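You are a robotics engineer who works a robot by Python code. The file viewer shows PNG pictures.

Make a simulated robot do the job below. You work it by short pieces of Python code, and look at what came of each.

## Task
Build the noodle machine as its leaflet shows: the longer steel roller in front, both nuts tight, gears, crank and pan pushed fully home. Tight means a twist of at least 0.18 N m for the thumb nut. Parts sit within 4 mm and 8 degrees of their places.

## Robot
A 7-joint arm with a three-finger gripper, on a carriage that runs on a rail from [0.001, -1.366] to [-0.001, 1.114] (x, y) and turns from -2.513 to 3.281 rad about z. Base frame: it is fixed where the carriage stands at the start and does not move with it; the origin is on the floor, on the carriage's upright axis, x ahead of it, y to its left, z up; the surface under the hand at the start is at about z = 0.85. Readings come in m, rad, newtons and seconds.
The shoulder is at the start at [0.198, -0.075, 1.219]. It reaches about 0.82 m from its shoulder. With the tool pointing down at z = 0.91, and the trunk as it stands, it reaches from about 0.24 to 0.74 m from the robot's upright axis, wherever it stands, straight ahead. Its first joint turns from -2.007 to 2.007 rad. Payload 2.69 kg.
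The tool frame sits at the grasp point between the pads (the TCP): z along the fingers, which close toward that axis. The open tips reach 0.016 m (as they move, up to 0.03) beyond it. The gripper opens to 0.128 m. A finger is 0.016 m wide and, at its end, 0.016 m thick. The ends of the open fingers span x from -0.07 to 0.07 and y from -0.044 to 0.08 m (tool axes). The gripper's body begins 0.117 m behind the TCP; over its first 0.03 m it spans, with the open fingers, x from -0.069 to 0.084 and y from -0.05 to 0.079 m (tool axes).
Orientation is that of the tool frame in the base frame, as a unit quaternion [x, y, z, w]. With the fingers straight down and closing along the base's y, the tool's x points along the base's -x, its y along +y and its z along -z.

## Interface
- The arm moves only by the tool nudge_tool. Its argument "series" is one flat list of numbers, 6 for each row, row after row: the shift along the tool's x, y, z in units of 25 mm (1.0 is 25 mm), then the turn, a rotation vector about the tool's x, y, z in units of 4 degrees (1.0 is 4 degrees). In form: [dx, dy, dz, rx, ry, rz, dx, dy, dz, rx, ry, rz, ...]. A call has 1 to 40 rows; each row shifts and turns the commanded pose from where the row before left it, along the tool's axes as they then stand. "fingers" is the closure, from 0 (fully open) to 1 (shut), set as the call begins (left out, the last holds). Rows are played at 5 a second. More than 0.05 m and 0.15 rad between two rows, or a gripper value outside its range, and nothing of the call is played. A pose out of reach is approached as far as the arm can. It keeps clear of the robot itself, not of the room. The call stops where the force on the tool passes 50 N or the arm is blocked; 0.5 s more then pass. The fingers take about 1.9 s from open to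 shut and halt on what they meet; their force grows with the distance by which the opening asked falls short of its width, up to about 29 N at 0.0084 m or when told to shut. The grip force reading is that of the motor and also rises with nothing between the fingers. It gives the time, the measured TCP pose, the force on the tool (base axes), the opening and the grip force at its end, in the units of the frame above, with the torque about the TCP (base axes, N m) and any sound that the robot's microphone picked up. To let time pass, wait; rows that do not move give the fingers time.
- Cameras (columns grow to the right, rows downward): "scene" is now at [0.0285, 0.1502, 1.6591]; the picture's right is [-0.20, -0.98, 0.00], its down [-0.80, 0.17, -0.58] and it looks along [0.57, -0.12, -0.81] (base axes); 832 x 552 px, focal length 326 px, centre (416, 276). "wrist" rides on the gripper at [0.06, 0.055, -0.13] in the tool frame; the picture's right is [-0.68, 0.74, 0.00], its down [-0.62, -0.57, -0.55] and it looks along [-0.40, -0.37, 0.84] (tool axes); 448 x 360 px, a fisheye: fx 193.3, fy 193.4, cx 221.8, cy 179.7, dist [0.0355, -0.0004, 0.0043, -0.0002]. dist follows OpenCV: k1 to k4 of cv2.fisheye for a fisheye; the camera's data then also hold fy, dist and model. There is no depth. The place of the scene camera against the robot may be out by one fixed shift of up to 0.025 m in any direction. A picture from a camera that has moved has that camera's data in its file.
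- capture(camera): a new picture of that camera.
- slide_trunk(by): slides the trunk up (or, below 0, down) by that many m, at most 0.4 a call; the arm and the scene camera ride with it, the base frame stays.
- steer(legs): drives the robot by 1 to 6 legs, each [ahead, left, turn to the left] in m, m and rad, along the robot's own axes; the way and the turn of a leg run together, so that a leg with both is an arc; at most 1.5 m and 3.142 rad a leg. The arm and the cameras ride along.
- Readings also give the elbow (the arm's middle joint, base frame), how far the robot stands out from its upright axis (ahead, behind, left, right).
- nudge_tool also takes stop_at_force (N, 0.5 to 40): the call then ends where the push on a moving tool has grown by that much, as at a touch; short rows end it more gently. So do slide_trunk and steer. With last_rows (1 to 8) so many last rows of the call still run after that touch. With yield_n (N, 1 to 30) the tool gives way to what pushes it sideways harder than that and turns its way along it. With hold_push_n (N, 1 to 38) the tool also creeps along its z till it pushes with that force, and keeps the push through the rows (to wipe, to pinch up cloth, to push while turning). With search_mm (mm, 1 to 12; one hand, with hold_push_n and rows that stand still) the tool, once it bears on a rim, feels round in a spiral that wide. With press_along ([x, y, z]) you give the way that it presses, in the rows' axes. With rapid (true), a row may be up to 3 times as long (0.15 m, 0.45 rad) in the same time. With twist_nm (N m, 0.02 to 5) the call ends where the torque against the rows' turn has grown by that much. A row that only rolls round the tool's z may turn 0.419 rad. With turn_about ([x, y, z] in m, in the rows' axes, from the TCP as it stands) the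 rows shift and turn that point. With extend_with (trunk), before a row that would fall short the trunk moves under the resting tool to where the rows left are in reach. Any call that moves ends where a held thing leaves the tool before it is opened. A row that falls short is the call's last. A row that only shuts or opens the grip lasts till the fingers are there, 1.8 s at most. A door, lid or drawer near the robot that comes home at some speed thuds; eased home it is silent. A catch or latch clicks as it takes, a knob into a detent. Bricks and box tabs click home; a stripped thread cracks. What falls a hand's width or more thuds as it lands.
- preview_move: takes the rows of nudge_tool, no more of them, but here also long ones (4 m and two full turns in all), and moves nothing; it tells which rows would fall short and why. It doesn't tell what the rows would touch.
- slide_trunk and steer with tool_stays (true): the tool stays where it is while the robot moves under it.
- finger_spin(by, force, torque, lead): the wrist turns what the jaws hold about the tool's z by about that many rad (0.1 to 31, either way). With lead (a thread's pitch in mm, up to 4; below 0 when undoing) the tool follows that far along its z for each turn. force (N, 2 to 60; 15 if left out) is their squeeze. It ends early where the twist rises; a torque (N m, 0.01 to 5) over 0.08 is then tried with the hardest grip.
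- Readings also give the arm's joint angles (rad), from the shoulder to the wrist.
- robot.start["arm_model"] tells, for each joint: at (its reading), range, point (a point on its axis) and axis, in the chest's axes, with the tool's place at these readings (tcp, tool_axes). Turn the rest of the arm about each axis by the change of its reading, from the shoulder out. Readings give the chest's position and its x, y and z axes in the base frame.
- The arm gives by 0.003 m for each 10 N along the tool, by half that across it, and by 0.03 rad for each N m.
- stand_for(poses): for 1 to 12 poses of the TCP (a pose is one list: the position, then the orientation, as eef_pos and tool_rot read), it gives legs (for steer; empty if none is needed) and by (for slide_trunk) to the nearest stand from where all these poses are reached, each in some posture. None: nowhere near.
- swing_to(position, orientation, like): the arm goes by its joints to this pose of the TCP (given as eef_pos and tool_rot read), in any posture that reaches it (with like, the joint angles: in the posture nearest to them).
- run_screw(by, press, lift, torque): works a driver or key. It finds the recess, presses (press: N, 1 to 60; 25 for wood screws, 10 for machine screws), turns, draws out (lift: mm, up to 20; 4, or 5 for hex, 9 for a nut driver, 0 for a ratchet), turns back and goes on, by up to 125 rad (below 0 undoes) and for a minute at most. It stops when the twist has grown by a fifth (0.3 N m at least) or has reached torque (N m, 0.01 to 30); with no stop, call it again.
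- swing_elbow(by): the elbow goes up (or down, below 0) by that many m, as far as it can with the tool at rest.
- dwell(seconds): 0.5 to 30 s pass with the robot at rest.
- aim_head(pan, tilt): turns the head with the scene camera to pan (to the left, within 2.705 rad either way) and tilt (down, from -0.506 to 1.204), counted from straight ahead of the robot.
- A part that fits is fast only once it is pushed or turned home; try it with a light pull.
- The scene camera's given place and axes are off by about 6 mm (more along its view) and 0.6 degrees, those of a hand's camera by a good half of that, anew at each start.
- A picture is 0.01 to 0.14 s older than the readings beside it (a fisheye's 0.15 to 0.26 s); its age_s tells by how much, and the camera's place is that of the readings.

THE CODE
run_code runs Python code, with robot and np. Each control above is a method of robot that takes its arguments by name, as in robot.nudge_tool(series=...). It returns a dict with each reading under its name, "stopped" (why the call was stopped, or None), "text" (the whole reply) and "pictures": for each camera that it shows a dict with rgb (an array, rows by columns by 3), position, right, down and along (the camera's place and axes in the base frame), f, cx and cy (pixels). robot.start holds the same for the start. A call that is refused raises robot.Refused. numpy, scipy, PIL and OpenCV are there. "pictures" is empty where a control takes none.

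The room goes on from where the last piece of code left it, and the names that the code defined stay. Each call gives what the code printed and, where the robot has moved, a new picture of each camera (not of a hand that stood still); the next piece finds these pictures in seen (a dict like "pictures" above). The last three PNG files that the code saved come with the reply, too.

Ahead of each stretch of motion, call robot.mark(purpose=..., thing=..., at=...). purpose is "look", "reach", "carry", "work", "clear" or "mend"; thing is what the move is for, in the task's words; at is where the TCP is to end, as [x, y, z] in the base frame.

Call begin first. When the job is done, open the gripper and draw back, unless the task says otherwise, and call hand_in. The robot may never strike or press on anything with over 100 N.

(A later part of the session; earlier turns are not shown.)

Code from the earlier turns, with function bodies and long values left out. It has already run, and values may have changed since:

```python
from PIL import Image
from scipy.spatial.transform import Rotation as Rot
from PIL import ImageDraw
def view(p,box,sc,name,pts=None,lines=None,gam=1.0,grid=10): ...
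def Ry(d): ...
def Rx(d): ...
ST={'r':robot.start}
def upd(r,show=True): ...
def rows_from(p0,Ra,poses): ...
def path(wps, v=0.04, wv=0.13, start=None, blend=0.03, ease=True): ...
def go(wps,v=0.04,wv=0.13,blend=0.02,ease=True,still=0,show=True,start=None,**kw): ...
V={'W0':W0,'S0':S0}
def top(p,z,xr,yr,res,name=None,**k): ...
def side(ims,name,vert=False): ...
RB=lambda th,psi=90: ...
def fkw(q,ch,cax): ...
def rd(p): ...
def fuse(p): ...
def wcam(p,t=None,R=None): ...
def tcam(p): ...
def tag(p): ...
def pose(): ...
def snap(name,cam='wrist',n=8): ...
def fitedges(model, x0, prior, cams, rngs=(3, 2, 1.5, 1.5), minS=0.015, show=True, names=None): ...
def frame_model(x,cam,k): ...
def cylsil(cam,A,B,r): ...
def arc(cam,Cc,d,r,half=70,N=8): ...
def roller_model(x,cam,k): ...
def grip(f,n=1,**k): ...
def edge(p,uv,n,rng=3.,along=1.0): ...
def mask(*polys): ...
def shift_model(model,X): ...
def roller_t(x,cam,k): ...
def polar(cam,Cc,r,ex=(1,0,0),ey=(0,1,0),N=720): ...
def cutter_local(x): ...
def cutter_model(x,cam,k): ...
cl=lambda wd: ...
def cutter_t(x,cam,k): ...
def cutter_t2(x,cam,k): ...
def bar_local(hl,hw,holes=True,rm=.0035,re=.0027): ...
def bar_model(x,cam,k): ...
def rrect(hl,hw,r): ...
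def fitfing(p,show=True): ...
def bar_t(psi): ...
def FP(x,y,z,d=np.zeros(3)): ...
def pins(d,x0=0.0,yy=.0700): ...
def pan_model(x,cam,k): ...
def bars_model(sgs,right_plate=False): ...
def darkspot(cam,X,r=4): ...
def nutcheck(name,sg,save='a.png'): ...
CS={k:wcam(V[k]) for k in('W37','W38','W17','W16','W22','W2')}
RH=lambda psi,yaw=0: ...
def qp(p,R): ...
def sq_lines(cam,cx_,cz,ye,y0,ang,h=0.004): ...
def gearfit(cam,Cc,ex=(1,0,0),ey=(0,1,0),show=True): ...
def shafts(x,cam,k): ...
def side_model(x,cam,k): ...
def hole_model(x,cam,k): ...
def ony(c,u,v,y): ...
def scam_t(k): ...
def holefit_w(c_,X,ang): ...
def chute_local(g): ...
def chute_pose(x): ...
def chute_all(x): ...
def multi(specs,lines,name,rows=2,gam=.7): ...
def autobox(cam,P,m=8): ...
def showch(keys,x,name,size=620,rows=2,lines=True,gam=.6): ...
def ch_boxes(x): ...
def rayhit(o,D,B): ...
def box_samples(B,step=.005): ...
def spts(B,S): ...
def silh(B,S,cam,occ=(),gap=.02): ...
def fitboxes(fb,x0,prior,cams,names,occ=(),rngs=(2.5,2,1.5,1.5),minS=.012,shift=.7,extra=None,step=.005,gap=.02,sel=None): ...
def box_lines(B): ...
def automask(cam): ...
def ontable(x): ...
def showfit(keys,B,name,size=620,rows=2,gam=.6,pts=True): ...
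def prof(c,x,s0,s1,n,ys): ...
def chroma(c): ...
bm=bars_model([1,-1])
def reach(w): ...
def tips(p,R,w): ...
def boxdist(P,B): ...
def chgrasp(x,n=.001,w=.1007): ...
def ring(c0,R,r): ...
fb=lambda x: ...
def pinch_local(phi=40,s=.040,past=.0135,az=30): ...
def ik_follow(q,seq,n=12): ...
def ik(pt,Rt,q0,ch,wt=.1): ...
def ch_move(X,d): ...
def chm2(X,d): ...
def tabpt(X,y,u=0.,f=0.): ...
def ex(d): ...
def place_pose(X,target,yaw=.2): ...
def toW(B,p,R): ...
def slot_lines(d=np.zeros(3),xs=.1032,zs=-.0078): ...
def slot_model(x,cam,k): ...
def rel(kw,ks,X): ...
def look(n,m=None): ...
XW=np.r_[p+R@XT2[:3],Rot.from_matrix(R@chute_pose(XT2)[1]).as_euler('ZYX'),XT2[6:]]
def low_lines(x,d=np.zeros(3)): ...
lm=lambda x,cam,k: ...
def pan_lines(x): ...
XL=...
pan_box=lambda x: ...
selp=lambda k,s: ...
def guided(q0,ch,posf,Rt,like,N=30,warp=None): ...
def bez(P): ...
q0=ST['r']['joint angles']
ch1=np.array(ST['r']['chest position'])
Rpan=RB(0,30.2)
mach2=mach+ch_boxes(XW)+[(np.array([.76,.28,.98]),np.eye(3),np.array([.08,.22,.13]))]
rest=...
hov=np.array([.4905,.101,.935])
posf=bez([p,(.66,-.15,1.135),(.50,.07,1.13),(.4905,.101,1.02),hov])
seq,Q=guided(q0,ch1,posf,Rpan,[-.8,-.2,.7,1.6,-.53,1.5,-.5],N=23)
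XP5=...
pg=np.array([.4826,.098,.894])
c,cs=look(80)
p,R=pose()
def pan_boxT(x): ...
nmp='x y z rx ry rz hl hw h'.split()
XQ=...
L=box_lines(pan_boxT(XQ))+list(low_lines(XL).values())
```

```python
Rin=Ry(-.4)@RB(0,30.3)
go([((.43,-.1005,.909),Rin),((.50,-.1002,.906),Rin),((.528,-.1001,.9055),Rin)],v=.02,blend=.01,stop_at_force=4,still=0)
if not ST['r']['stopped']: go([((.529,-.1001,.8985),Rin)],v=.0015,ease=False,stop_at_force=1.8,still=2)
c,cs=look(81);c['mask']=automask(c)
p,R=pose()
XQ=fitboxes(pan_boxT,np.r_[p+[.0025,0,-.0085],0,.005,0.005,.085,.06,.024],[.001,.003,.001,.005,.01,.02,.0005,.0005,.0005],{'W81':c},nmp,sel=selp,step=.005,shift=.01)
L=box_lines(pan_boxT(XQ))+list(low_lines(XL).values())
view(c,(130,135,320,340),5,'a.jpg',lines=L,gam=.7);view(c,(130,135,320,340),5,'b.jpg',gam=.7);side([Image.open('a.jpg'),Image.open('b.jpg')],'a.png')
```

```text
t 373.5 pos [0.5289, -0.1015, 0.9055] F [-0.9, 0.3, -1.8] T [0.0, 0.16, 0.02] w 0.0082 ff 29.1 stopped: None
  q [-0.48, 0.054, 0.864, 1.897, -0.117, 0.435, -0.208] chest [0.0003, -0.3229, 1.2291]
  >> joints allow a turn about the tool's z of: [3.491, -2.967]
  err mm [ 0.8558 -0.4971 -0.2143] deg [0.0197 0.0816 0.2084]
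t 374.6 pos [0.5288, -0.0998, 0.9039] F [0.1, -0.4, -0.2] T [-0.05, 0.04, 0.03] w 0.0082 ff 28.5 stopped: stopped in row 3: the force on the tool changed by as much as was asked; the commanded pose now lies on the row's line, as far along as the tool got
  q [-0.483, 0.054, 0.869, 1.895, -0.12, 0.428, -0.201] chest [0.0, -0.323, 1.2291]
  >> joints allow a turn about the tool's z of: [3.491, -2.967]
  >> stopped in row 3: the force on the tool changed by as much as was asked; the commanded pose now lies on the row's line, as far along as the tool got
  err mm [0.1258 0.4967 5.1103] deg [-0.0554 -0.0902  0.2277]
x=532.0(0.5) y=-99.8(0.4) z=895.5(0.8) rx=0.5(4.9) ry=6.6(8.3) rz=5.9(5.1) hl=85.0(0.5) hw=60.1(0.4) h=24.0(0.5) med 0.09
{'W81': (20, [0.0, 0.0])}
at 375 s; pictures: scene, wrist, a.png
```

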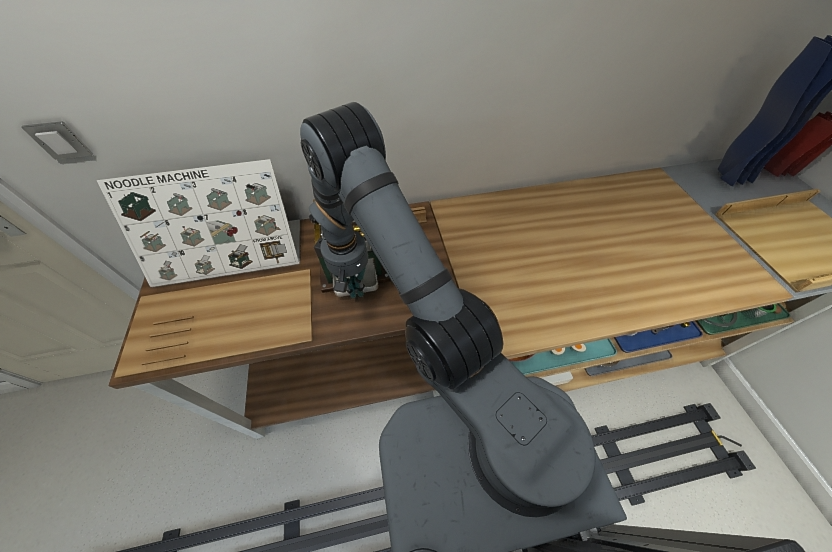

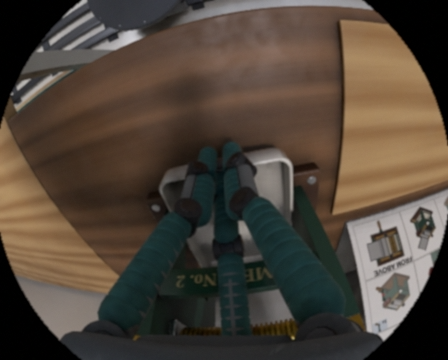

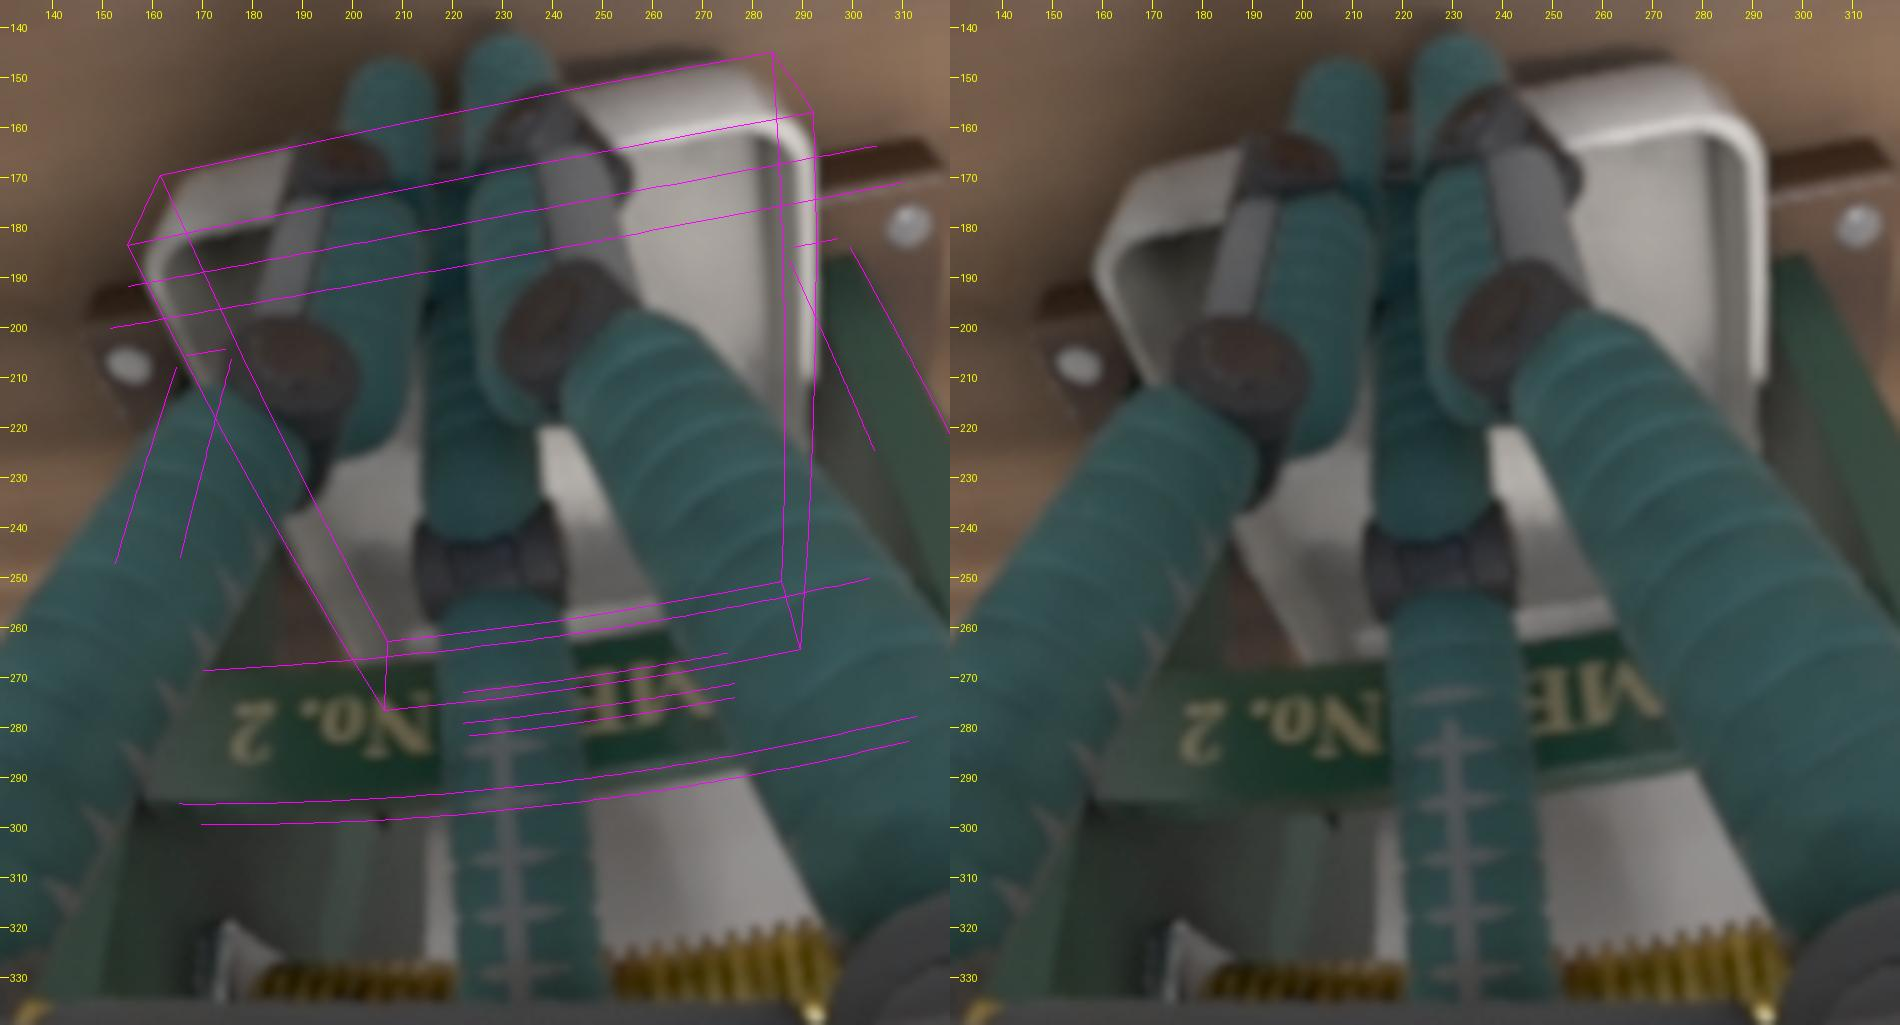

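```python
wp_=.026;rho=wp_/2+.0083
def push_pose(x,z,th):
    R=RB(th,30.2);loc=np.array([rho/2*np.cos(np.pi/6),rho/2*.5,reach(wp_)]);return np.array([x,-.1,z])-R@loc,R
p,R=pose();T=tips(p,R,wp_);x0_,z0_=T[[0,2]].mean(0)[[0,2]];print(T)
N=9;seq=[]
for i in range(1,N+1):
    u=i/N;th=40*(u*u*(3-2*u)*.5+.5*u);seq.append(push_pose(x0_+(.552-x0_)*u**1.5,z0_+(.880-z0_)*u,th))
fin=[push_pose(x,.880,40) for x in(.56,.57,.58)]
cb=[(np.array([.589,-.1,.9615]),np.eye(3),np.array([.0045,.07,.013]))]
for q_,R_ in seq+fin:
    e=-R_@[np.cos(np.pi/6),.5,0];t_=tips(q_,R_,wp_)[1];z_=R_[:,2]
    prof_=np.concatenate([np.linspace(a,b,8) for a,b in[(t_-z_*.028+e*.018,t_-z_*.06+e*.023),(t_-z_*.06+e*.023,q_-z_*.117+e*.05)]])
    print(q_.round(3),'clear',boxdist(prof_,cb).min().round(3),'single tip',t_.round(3),'cam',(q_+R_@[.063,.059,-.14]).round(3))
print(robot.preview_move(series=rows_from(p,R,seq+fin+[push_pose(.55,.90,36),(np.array([.47,-.1,1.0]),RB(10,30.2))]))['text'])
```

```text
[[ 0.5186 -0.0813  0.8749]
 [ 0.5507 -0.0994  0.8752]
 [ 0.5189 -0.1182  0.875 ]]
[ 0.529 -0.1    0.905] clear 0.012 single tip [ 0.552 -0.1    0.877] cam [ 0.438 -0.081  1.04 ]
[ 0.529 -0.1    0.906] clear 0.016 single tip [ 0.554 -0.1    0.88 ] cam [ 0.429 -0.081  1.034]
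[ 0.53  -0.1    0.907] clear 0.018 single tip [ 0.556 -0.1    0.883] cam [ 0.419 -0.081  1.027]
[ 0.53  -0.1    0.908] clear 0.021 single tip [ 0.559 -0.1    0.887] cam [ 0.408 -0.081  1.016]
[ 0.531 -0.1    0.908] clear 0.023 single tip [ 0.562 -0.1    0.89 ] cam [ 0.4   -0.081  1.005]
[ 0.533 -0.1    0.909] clear 0.023 single tip [ 0.565 -0.1    0.893] cam [ 0.393 -0.081  0.992]
[ 0.535 -0.1    0.909] clear 0.023 single tip [ 0.568 -0.1    0.896] cam [ 0.388 -0.081  0.98 ]
[ 0.538 -0.1    0.909] clear 0.021 single tip [ 0.572 -0.1    0.899] cam [ 0.386 -0.081  0.97 ]
[ 0.542 -0.1    0.909] clear 0.018 single tip [ 0.576 -0.1    0.901] cam [ 0.387 -0.081  0.962]
[ 0.55  -0.1    0.909] clear 0.011 single tip [ 0.584 -0.1    0.901] cam [ 0.395 -0.081  0.962]
[ 0.56  -0.1    0.909] clear 0.003 single tip [ 0.594 -0.1    0.901] cam [ 0.405 -0.081  0.962]
[ 0.57  -0.1    0.909] clear 0.0 single tip [ 0.604 -0.1    0.901] cam [ 0.415 -0.081  0.962]
every row is in reach
at 375 s; pictures: scene, wrist
```

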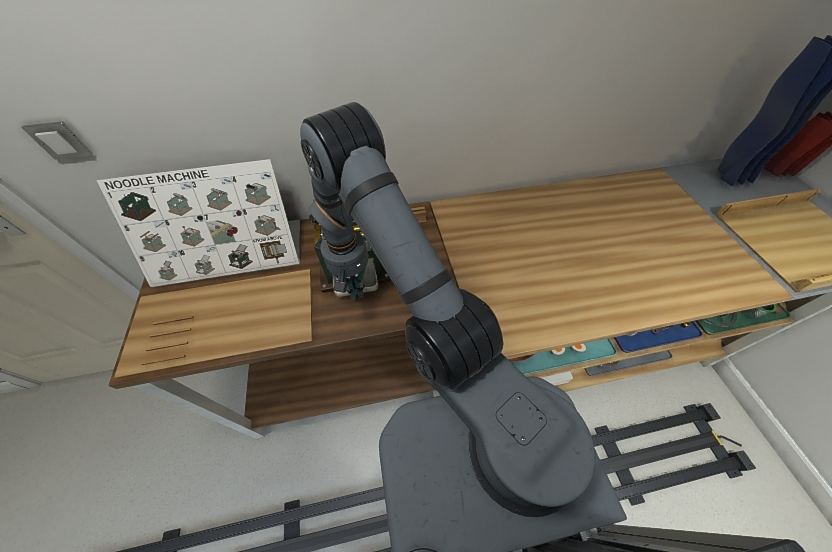

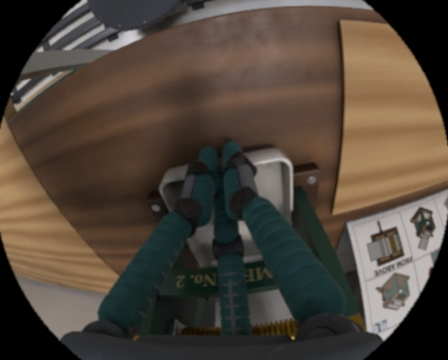

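```python
wp_=.023;rho=wp_/2+.0083
T=tips(p,R,wp_);x0_,z0_=T[[0,2]].mean(0)[[0,2]]
def plan(TH,N=11):
    seq=[]
    for i in range(1,N+1):
        u=i/N;th=TH*(u*u*(3-2*u)*.5+.5*u);seq.append(push_pose(x0_+(.558-x0_)*u**1.3,z0_+(.8805-z0_)*u,th))
    return seq,[push_pose(x,.8805,TH) for x in(.565,.573,.58)]
for TH in(48,52,56):
    seq,fin=plan(TH);o=[];o2=[]
    for q_,R_ in seq+fin:
        e=-R_@[np.cos(np.pi/6),.5,0];TT=tips(q_,R_,wp_);t_=TT[1];z_=R_[:,2]
        prof_=np.concatenate([np.linspace(a,b,8) for a,b in[(t_-z_*.028+e*.018,t_-z_*.06+e*.023),(t_-z_*.06+e*.023,q_-z_*.117+e*.05)]]);o.append(boxdist(prof_,cb).min())
        rim=np.array([max(.531,TT[0,0]+.007)+.003,-.1,.894]);o2.append((t_-rim)@e-.008)
    print(TH,(np.array(o)*1e3).round(),(np.array(o2)*1e3).round(),(q_+R_@[.063,.059,-.14]).round(3));print(robot.preview_move(series=rows_from(p,R,seq+fin))['text'])
```

```text
48 [12. 16. 18. 20. 22. 24. 25. 25. 24. 23. 21. 15.  9.  4.] [8. 9. 9. 8. 6. 6. 5. 5. 5. 5. 5. 5. 5. 5.] [ 0.405 -0.081  0.938]
every row is in reach
52 [13. 16. 19. 22. 24. 26. 27. 27. 26. 25. 23. 18. 12.  7.] [8. 9. 8. 7. 6. 5. 5. 4. 4. 5. 5. 5. 5. 5.] [ 0.402 -0.081  0.926]
every row is in reach
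56 [13. 17. 20. 23. 26. 28. 29. 29. 29. 28. 26. 21. 15. 10.] [8. 9. 8. 7. 6. 5. 4. 4. 4. 5. 5. 5. 5. 5.] [ 0.399 -0.081  0.913]
every row is in reach
at 375 s; pictures: scene, wrist
```

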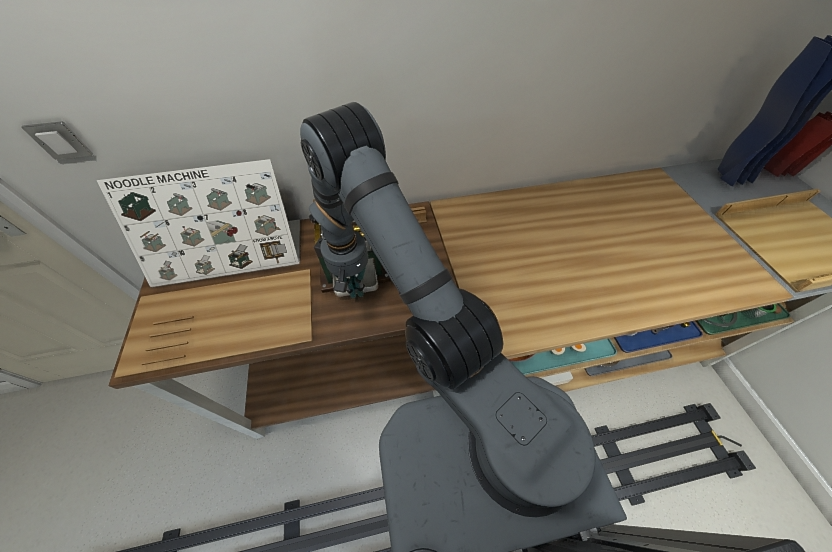

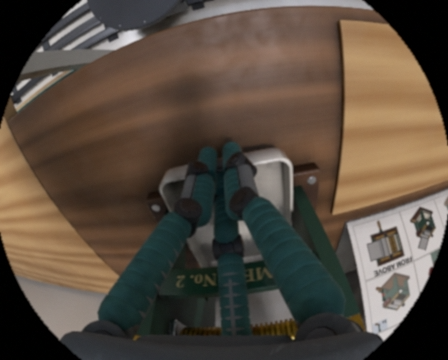

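```python
seq,fin=plan(51,N=13)
ch2=np.array(ST['r']['chest position'])
ik_follow(ST['r']['joint angles'],[(a,b,ch2) for a,b in seq[1::2]+fin[-1:]],n=3)
robot.mark(purpose='work',thing='pan',at=fin[1][0].tolist())
grip(cl(wp_))
p,R=pose()
upd(robot.nudge_tool(series=rows_from(p,R,seq),stop_at_force=7))
if not ST['r']['stopped']:
    snap('W82')
    go([push_pose(.583,.8805,51)],v=.002,ease=False,stop_at_force=6,still=2)
c,cs=look(83);c['mask']=automask(c)
p,R=pose();TT=tips(p,R,wp_);print(TT)
XQ=np.r_[TT[0,0]+.005,-.1,.892,0,0,.004,.085,.06,.024]
L=box_lines(pan_boxT(XQ))+list(low_lines(XL).values())
view(c,(130,110,320,270),5,'a.jpg',lines=L,gam=.7);view(c,(130,110,320,270),5,'b.jpg',gam=.7);side([Image.open('a.jpg'),Image.open('b.jpg')],'a.png')
```

```text
[-0.55  0.12  0.84  2.   -0.25  0.25  0.02] err 0.0 elbow [ 0.46 -0.12  1.34] lim 0.56
[-1.09  0.84  0.86  1.99 -0.71  0.11  0.37] err 0.0 elbow [ 0.42 -0.11  1.33] lim 0.58
[-1.72  1.55  0.98  1.71 -0.92  0.1   0.5 ] err 0.0 elbow [ 0.35 -0.11  1.31] lim 0.23
[-2.34  2.09  1.17  1.34 -1.11  0.18  0.7 ] err 0.0 elbow [ 0.29 -0.12  1.27] lim -0.38
[-2.85  2.47  1.34  1.03 -1.36  0.3   0.96] err 0.0 elbow [ 0.25 -0.14  1.23] lim -0.9
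[-3.18  2.69  1.47  0.85 -1.58  0.42  1.18] err 0.0 elbow [ 0.23 -0.15  1.2 ] lim -1.22
[-3.04  2.6   1.53  0.74 -1.59  0.39  1.15] err 0.0 elbow [ 0.24 -0.15  1.18] lim -1.09
t 375.4 pos [0.5288, -0.0999, 0.9039] F [0.4, -0.5, 0.0] T [0.03, 0.02, 0.01] w 0.0228 ff 0.0 stopped: None
  q [-0.485, 0.056, 0.869, 1.895, -0.12, 0.428, -0.19] chest [0.0, -0.323, 1.2291]
  >> mean force: [-0.03, -0.07, 0.19]
  >> joints allow a turn about the tool's z of: [3.491, -2.967]
t 379.8 pos [0.5407, -0.101, 0.905] F [0.2, -0.1, 0.2] T [0.0, -0.03, -0.02] w 0.0228 ff 0.0 stopped: None
  q [0.833, -1.962, 1.204, 1.688, -2.053, 0.937, 2.053] chest [0.0, -0.3231, 1.2291]
  >> joints allow a turn about the tool's z of: [1.222, -5.585]
t 382.0 pos [0.5523, -0.1013, 0.9049] F [-2.3, 0.9, 0.0] T [0.02, 0.06, -0.04] w 0.0228 ff 0.5 stopped: stopped in row 8: the force on the tool changed by as much as was asked; the commanded pose now lies on the row's line, as far along as the tool got
  q [0.824, -1.93, 1.208, 1.665, -2.053, 0.923, 2.032] chest [-0.0004, -0.3229, 1.2291]
  >> joints allow a turn about the tool's z of: [1.396, -5.585]
  >> stopped in row 8: the force on the tool changed by as much as was asked; the commanded pose now lies on the row's line, as far along as the tool got
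  err mm [-15.4012  -0.7585  -0.33  ] deg [0.0435 0.2265 0.1976]
[[ 0.5674 -0.0835  0.8801]
 [ 0.5863 -0.1005  0.9031]
 [ 0.5676 -0.1178  0.8801]]
at 382 s; pictures: scene, wrist, a.png
```

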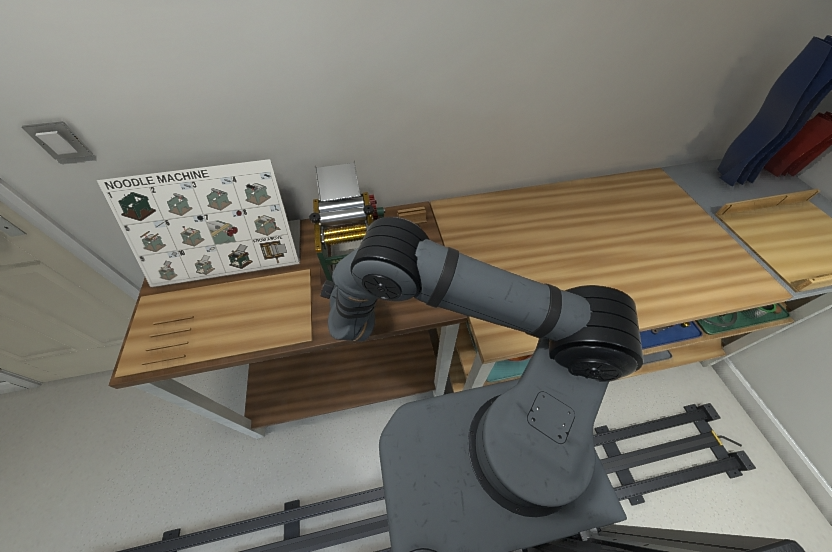

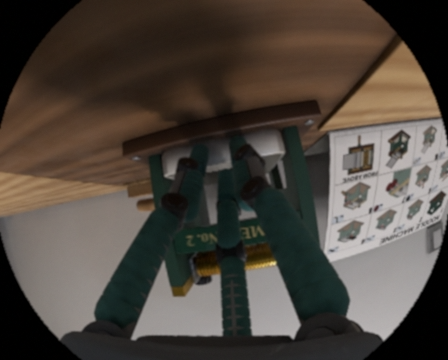

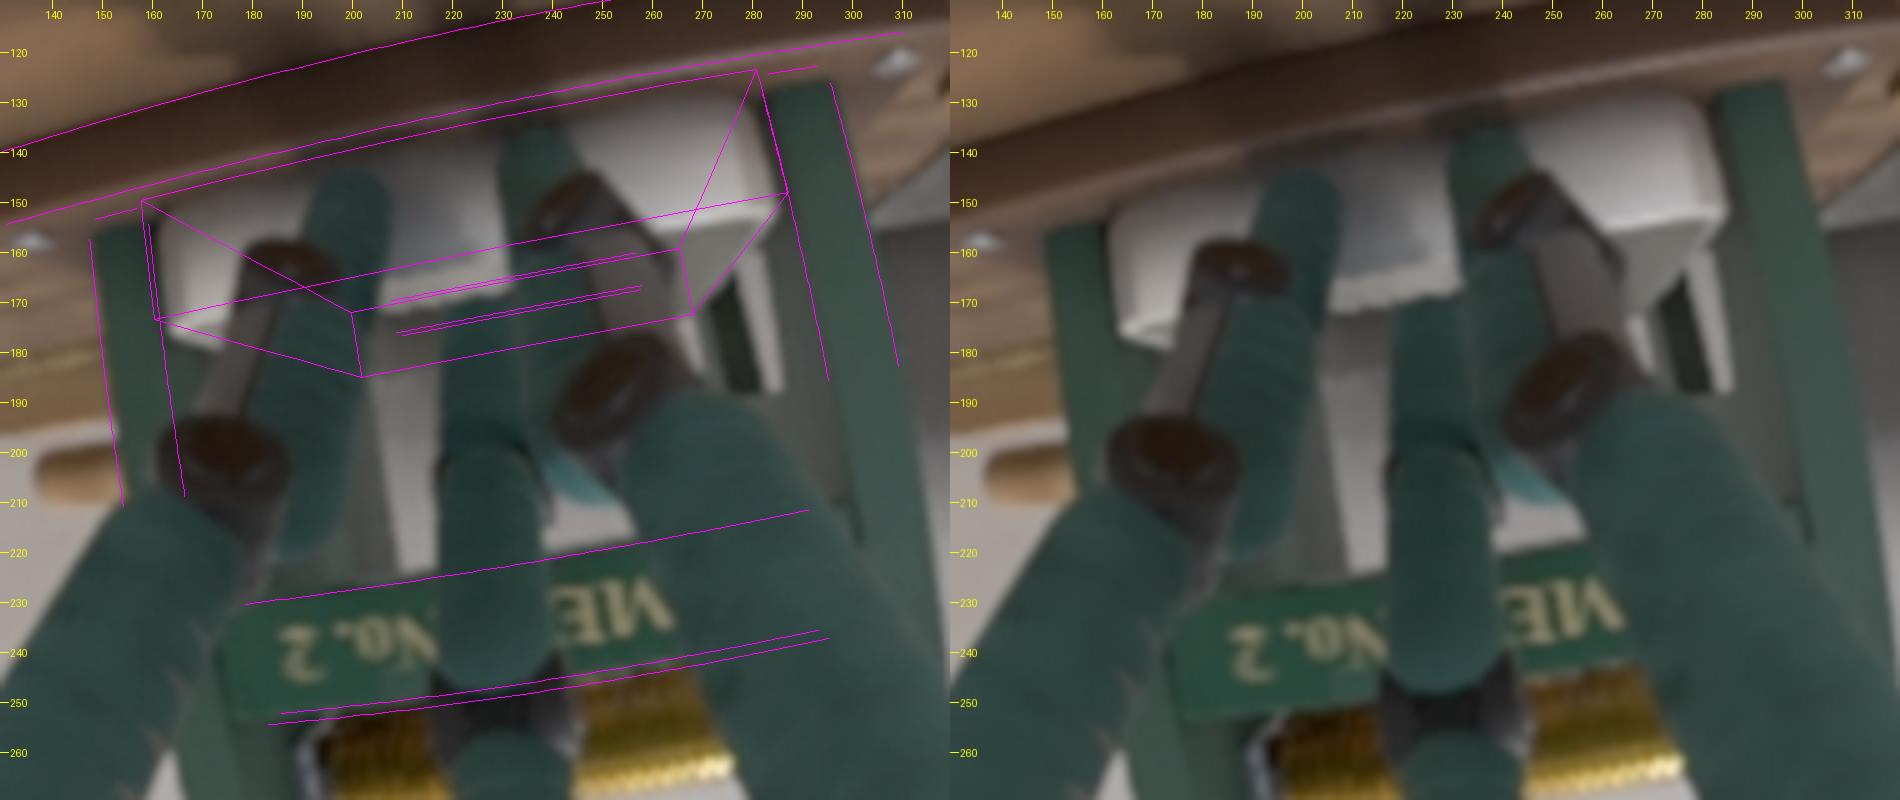

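```python
p,R=pose();p_b=p.copy()
upd(robot.nudge_tool(series=[0.]*6*5,hold_push_n=15,press_along=(R.T@[1,0,0]).tolist()))
c,cs=look(84)
p,R=pose();TT=tips(p,R,ST['r']['gripper_width']);print(TT,(p-p_b)*1e3)
view(CS['W83'],(130,100,330,260),4.8,'a.jpg',gam=.7);view(c,(130,100,330,260),4.8,'b.jpg',gam=.7);side([Image.open('a.jpg'),Image.open('b.jpg')],'a.png')
ims=[]
for k in['W1','W2','W11','W12','W14','W80','W16','W22']:
    I=top(wcam(V[k]),.8665,(.72,.80),(-.17,-.03),.0003,gam=.55);ImageDraw.Draw(I).text((40,30),k);ims.append(I)
side(ims[:4],'a.jpg');side(ims[4:],'b.jpg');side([Image.open('a.jpg'),Image.open('b.jpg')],'b.png',True)
```

```text
t 383.1 pos [0.5527, -0.1012, 0.905] F [-14.4, 0.6, 3.1] T [0.01, 0.23, -0.12] w 0.0228 ff 0.1 stopped: None
  q [0.819, -1.918, 1.204, 1.663, -2.047, 0.911, 2.023] chest [-0.0019, -0.3248, 1.2301]
  >> mean force: [-10.88, -0.11, 2.21]
  >> joints allow a turn about the tool's z of: [1.396, -5.585]
[[ 0.5681 -0.0842  0.8804]
 [ 0.587  -0.1011  0.9033]
 [ 0.5683 -0.1183  0.8806]] [ 0.8416 -0.5416  0.4439]
at 383 s; pictures: scene, wrist, a.png, b.png
```

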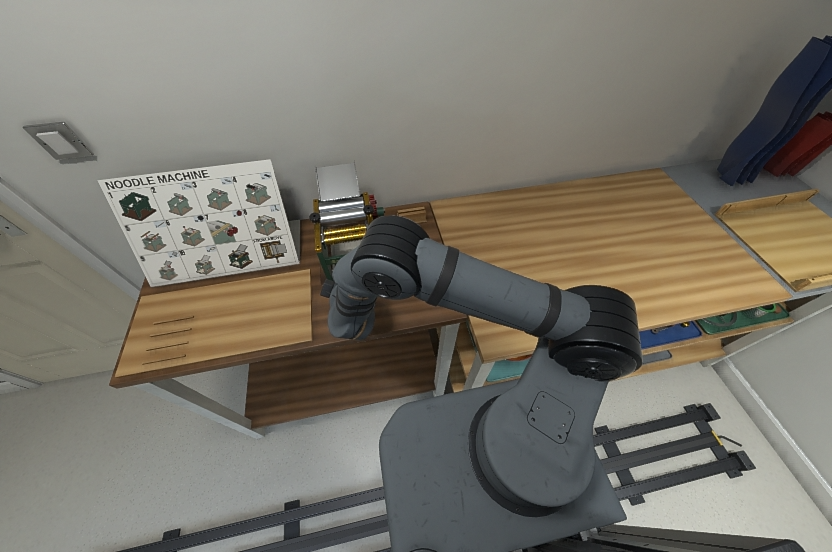

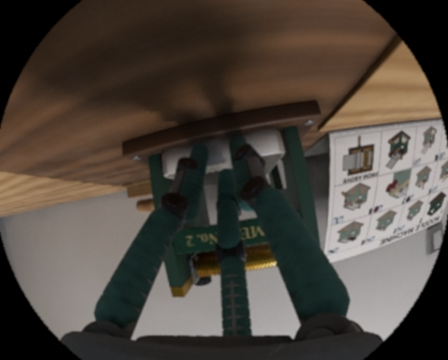

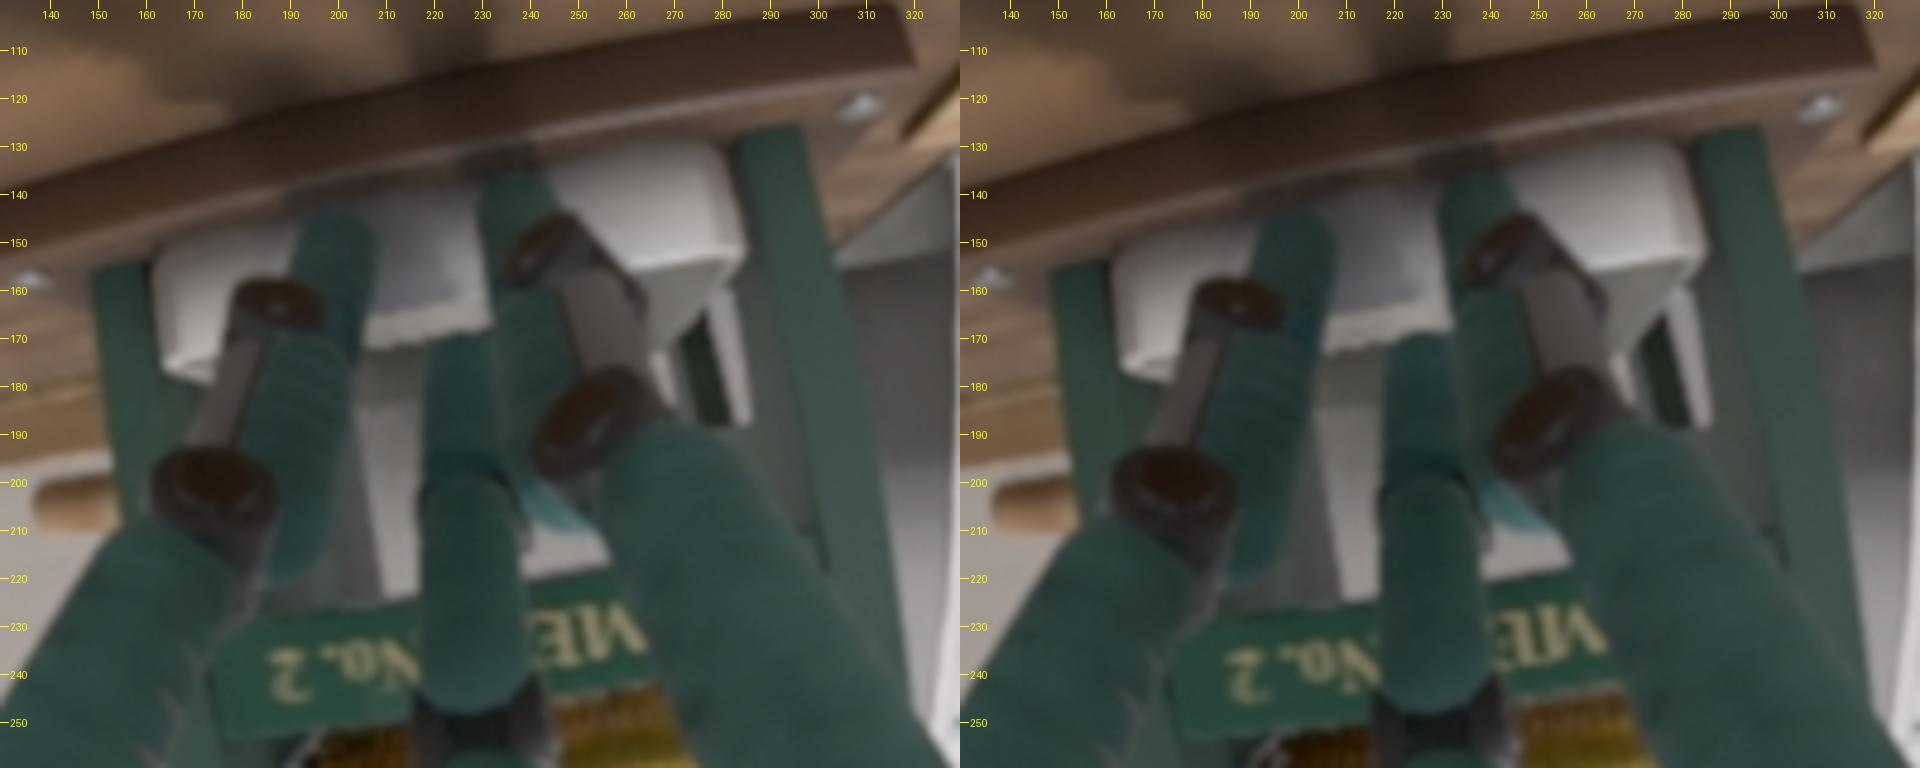

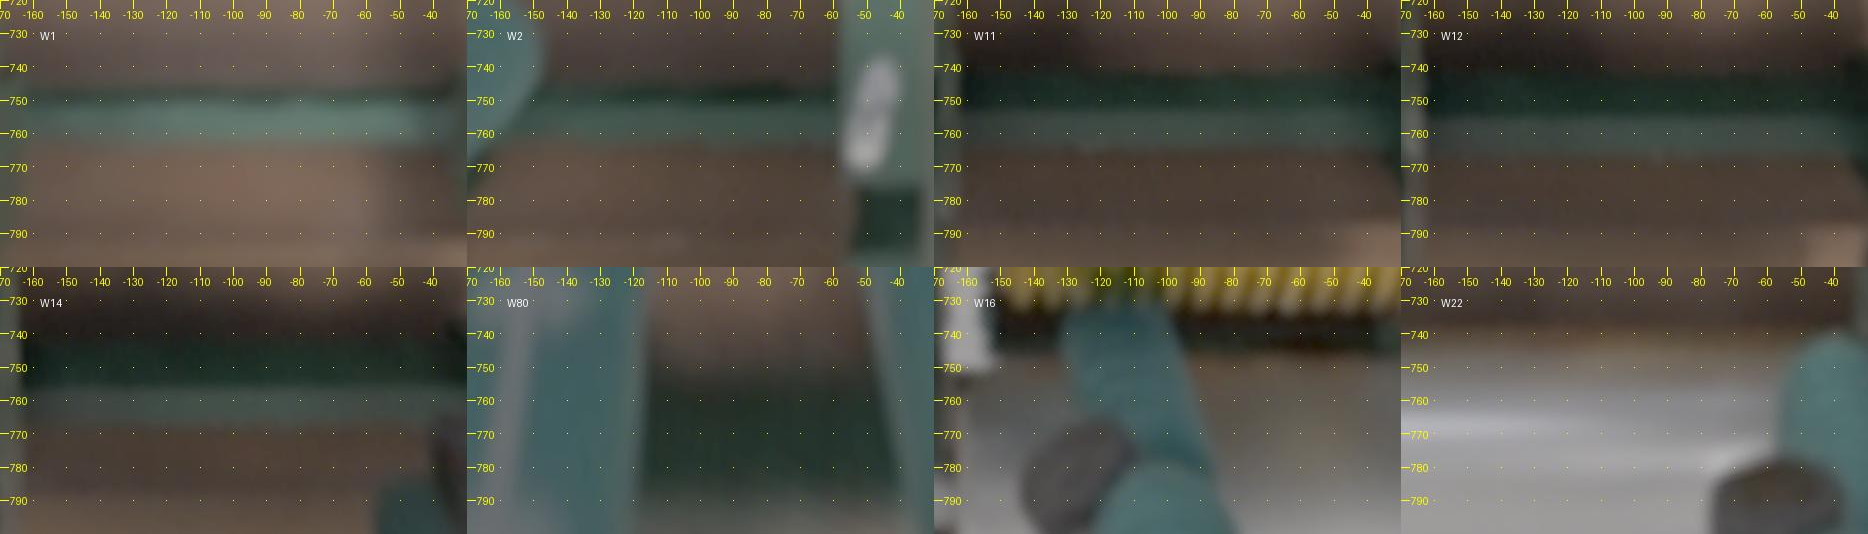

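```python
p,R=pose();end=np.array([.50,-.30,1.04]);Re=RB(15,45)
w1=[(p+[-.006,0,.001],R),(p+[-.045,0,.035],R)]
w2=[((.475,-.14,.985),RB(38,32)),(end,Re)]
p0,Ra,ps=path(w1+w2,.03,.1,start=None,blend=.01,ease=True)
pv=robot.preview_move(series=rows_from(p0,Ra,ps))['text'];print(pv)
print(min(boxdist(tips(a,b,.128),mach2).min() for a,b in ps[5:]))
if pv.startswith('every'):
    robot.mark(purpose='clear',thing='pan',at=end.tolist())
    go(w1,v=.015,blend=.003)
    go(w2,v=.03,wv=.1,fingers=cl(.1),still=2)
    c,cs=look(85)
    view(cs,(280,150,440,305),7,'a.png',gam=.8);view(c,(0,0,448,360),3,'b.png',gam=.7,grid=20)
```

```text
every row is in reach
0.035058731858189
t 384.8 pos [0.5139, -0.1019, 0.9399] F [-1.0, -0.7, -0.3] T [0.0, 0.0, -0.04] w 0.0228 ff 0.0 stopped: None
  q [0.843, -2.044, 1.086, 1.801, -1.984, 0.963, 2.033] chest [-0.0002, -0.3226, 1.2293]
  >> joints allow a turn about the tool's z of: [1.222, -5.585]
  err mm [ 5.5078  0.2357 -1.3368] deg [ 0.056  -0.7111 -0.0742]
t 387.6 pos [0.5, -0.299, 1.0413] F [-0.1, -0.2, -0.5] T [-0.02, -0.01, 0.0] w 0.0992 ff 0.2 stopped: None
  q [0.44, -0.817, 0.237, 2.41, -0.442, 0.307, -0.143] chest [-0.0002, -0.3226, 1.2293]
  >> mean force: [0.0, 0.42, 0.16]
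  >> joints allow a turn about the tool's z of: [4.363, -2.793]
  err mm [0.4184 1.3289 0.982 ] deg [ 0.0996 -0.0015  0.0164]
at 388 s; pictures: scene, wrist, a.png, b.png
```

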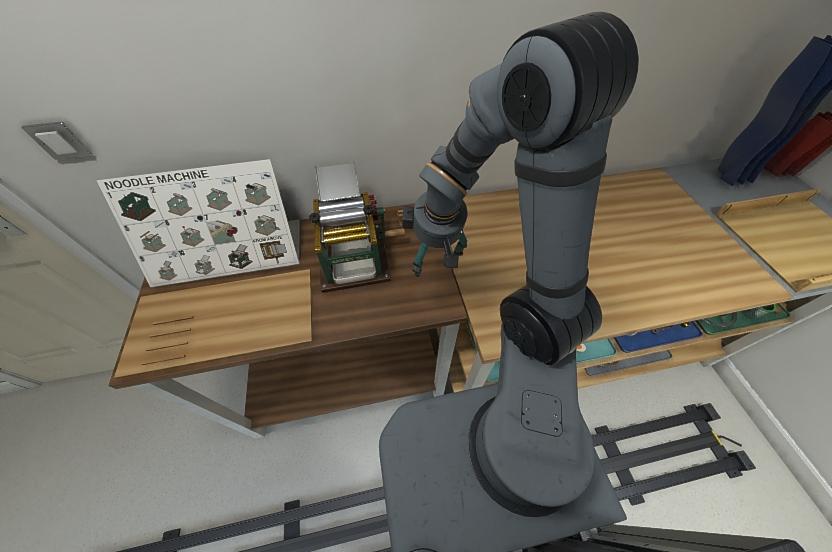

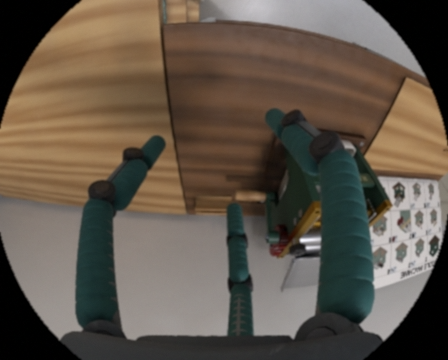

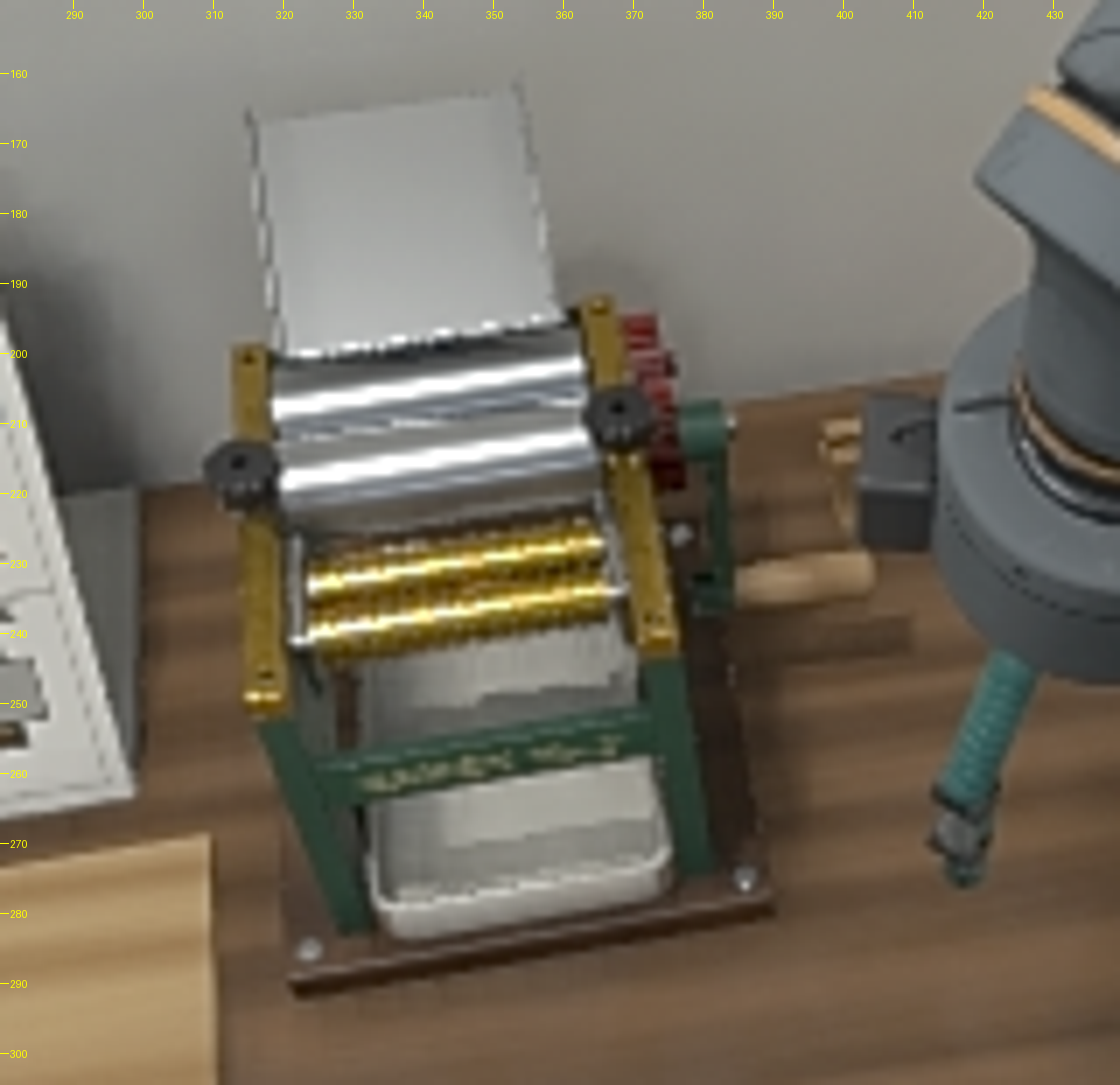

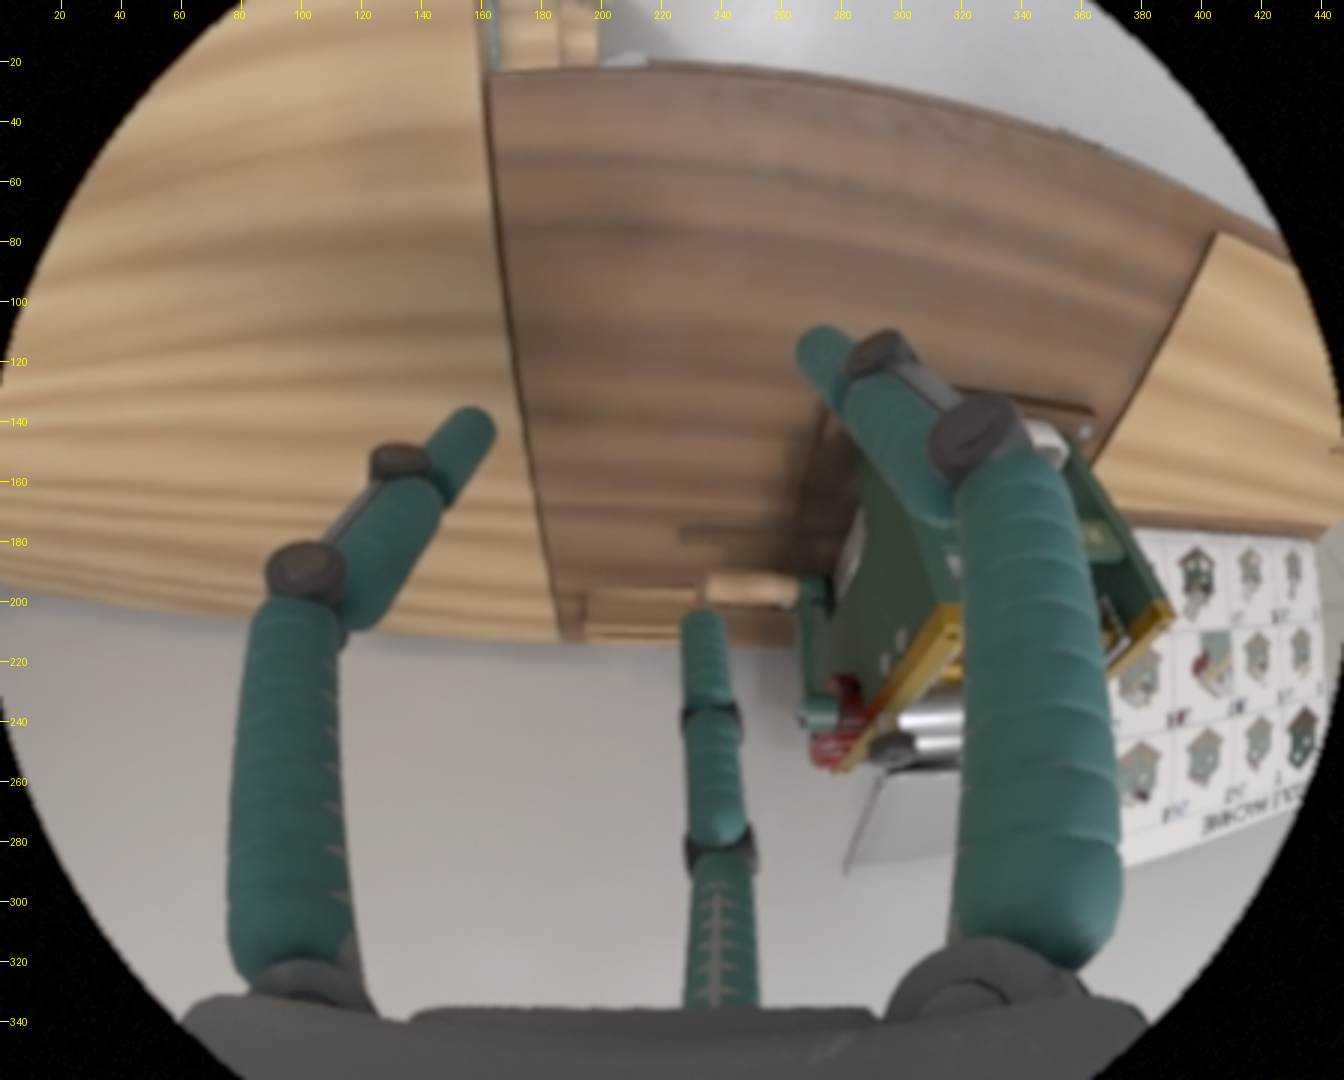

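```python
view(CS['S75'],(300,150,410,300),6,'a.jpg',gam=.8);view(CS['S85'],(300,150,410,300),6,'b.jpg',gam=.8)
XQ=np.r_[.5745,-.1003,.892,0,0,.004,.085,.06,.024]
dsb=fitedges(bm,np.zeros(3),[.003,.004,.003],{'S85':CS['S85']},names='xyz',rngs=(2,1.5,1.2))
view(CS['S85'],(300,150,410,300),6,'c.jpg',gam=.8,lines=[l+dsb for l in box_lines(pan_boxT(XQ))+[low_lines(XL)[k] for k in('baseT','baseB')]+box_lines(ch_boxes(XW)[:1])])
side([Image.open(f) for f in('a.jpg','b.jpg','c.jpg')],'a.png')
ims=[]
for k,b in[('W76',(235,190,420,345)),('W80',(330,235,435,335)),('W83',(320,115,448,260))]:
    view(V[k],b,700/(b[3]-b[1]),'t.jpg',gam=1,grid=20);ims.append(Image.open('t.jpg').rotate(180))
side(ims,'b.png')
```

```text
x=-1.3(1.4) y=1.7(0.3) z=-0.8(1.4) med 0.32
at 388 s; pictures: a.png
```

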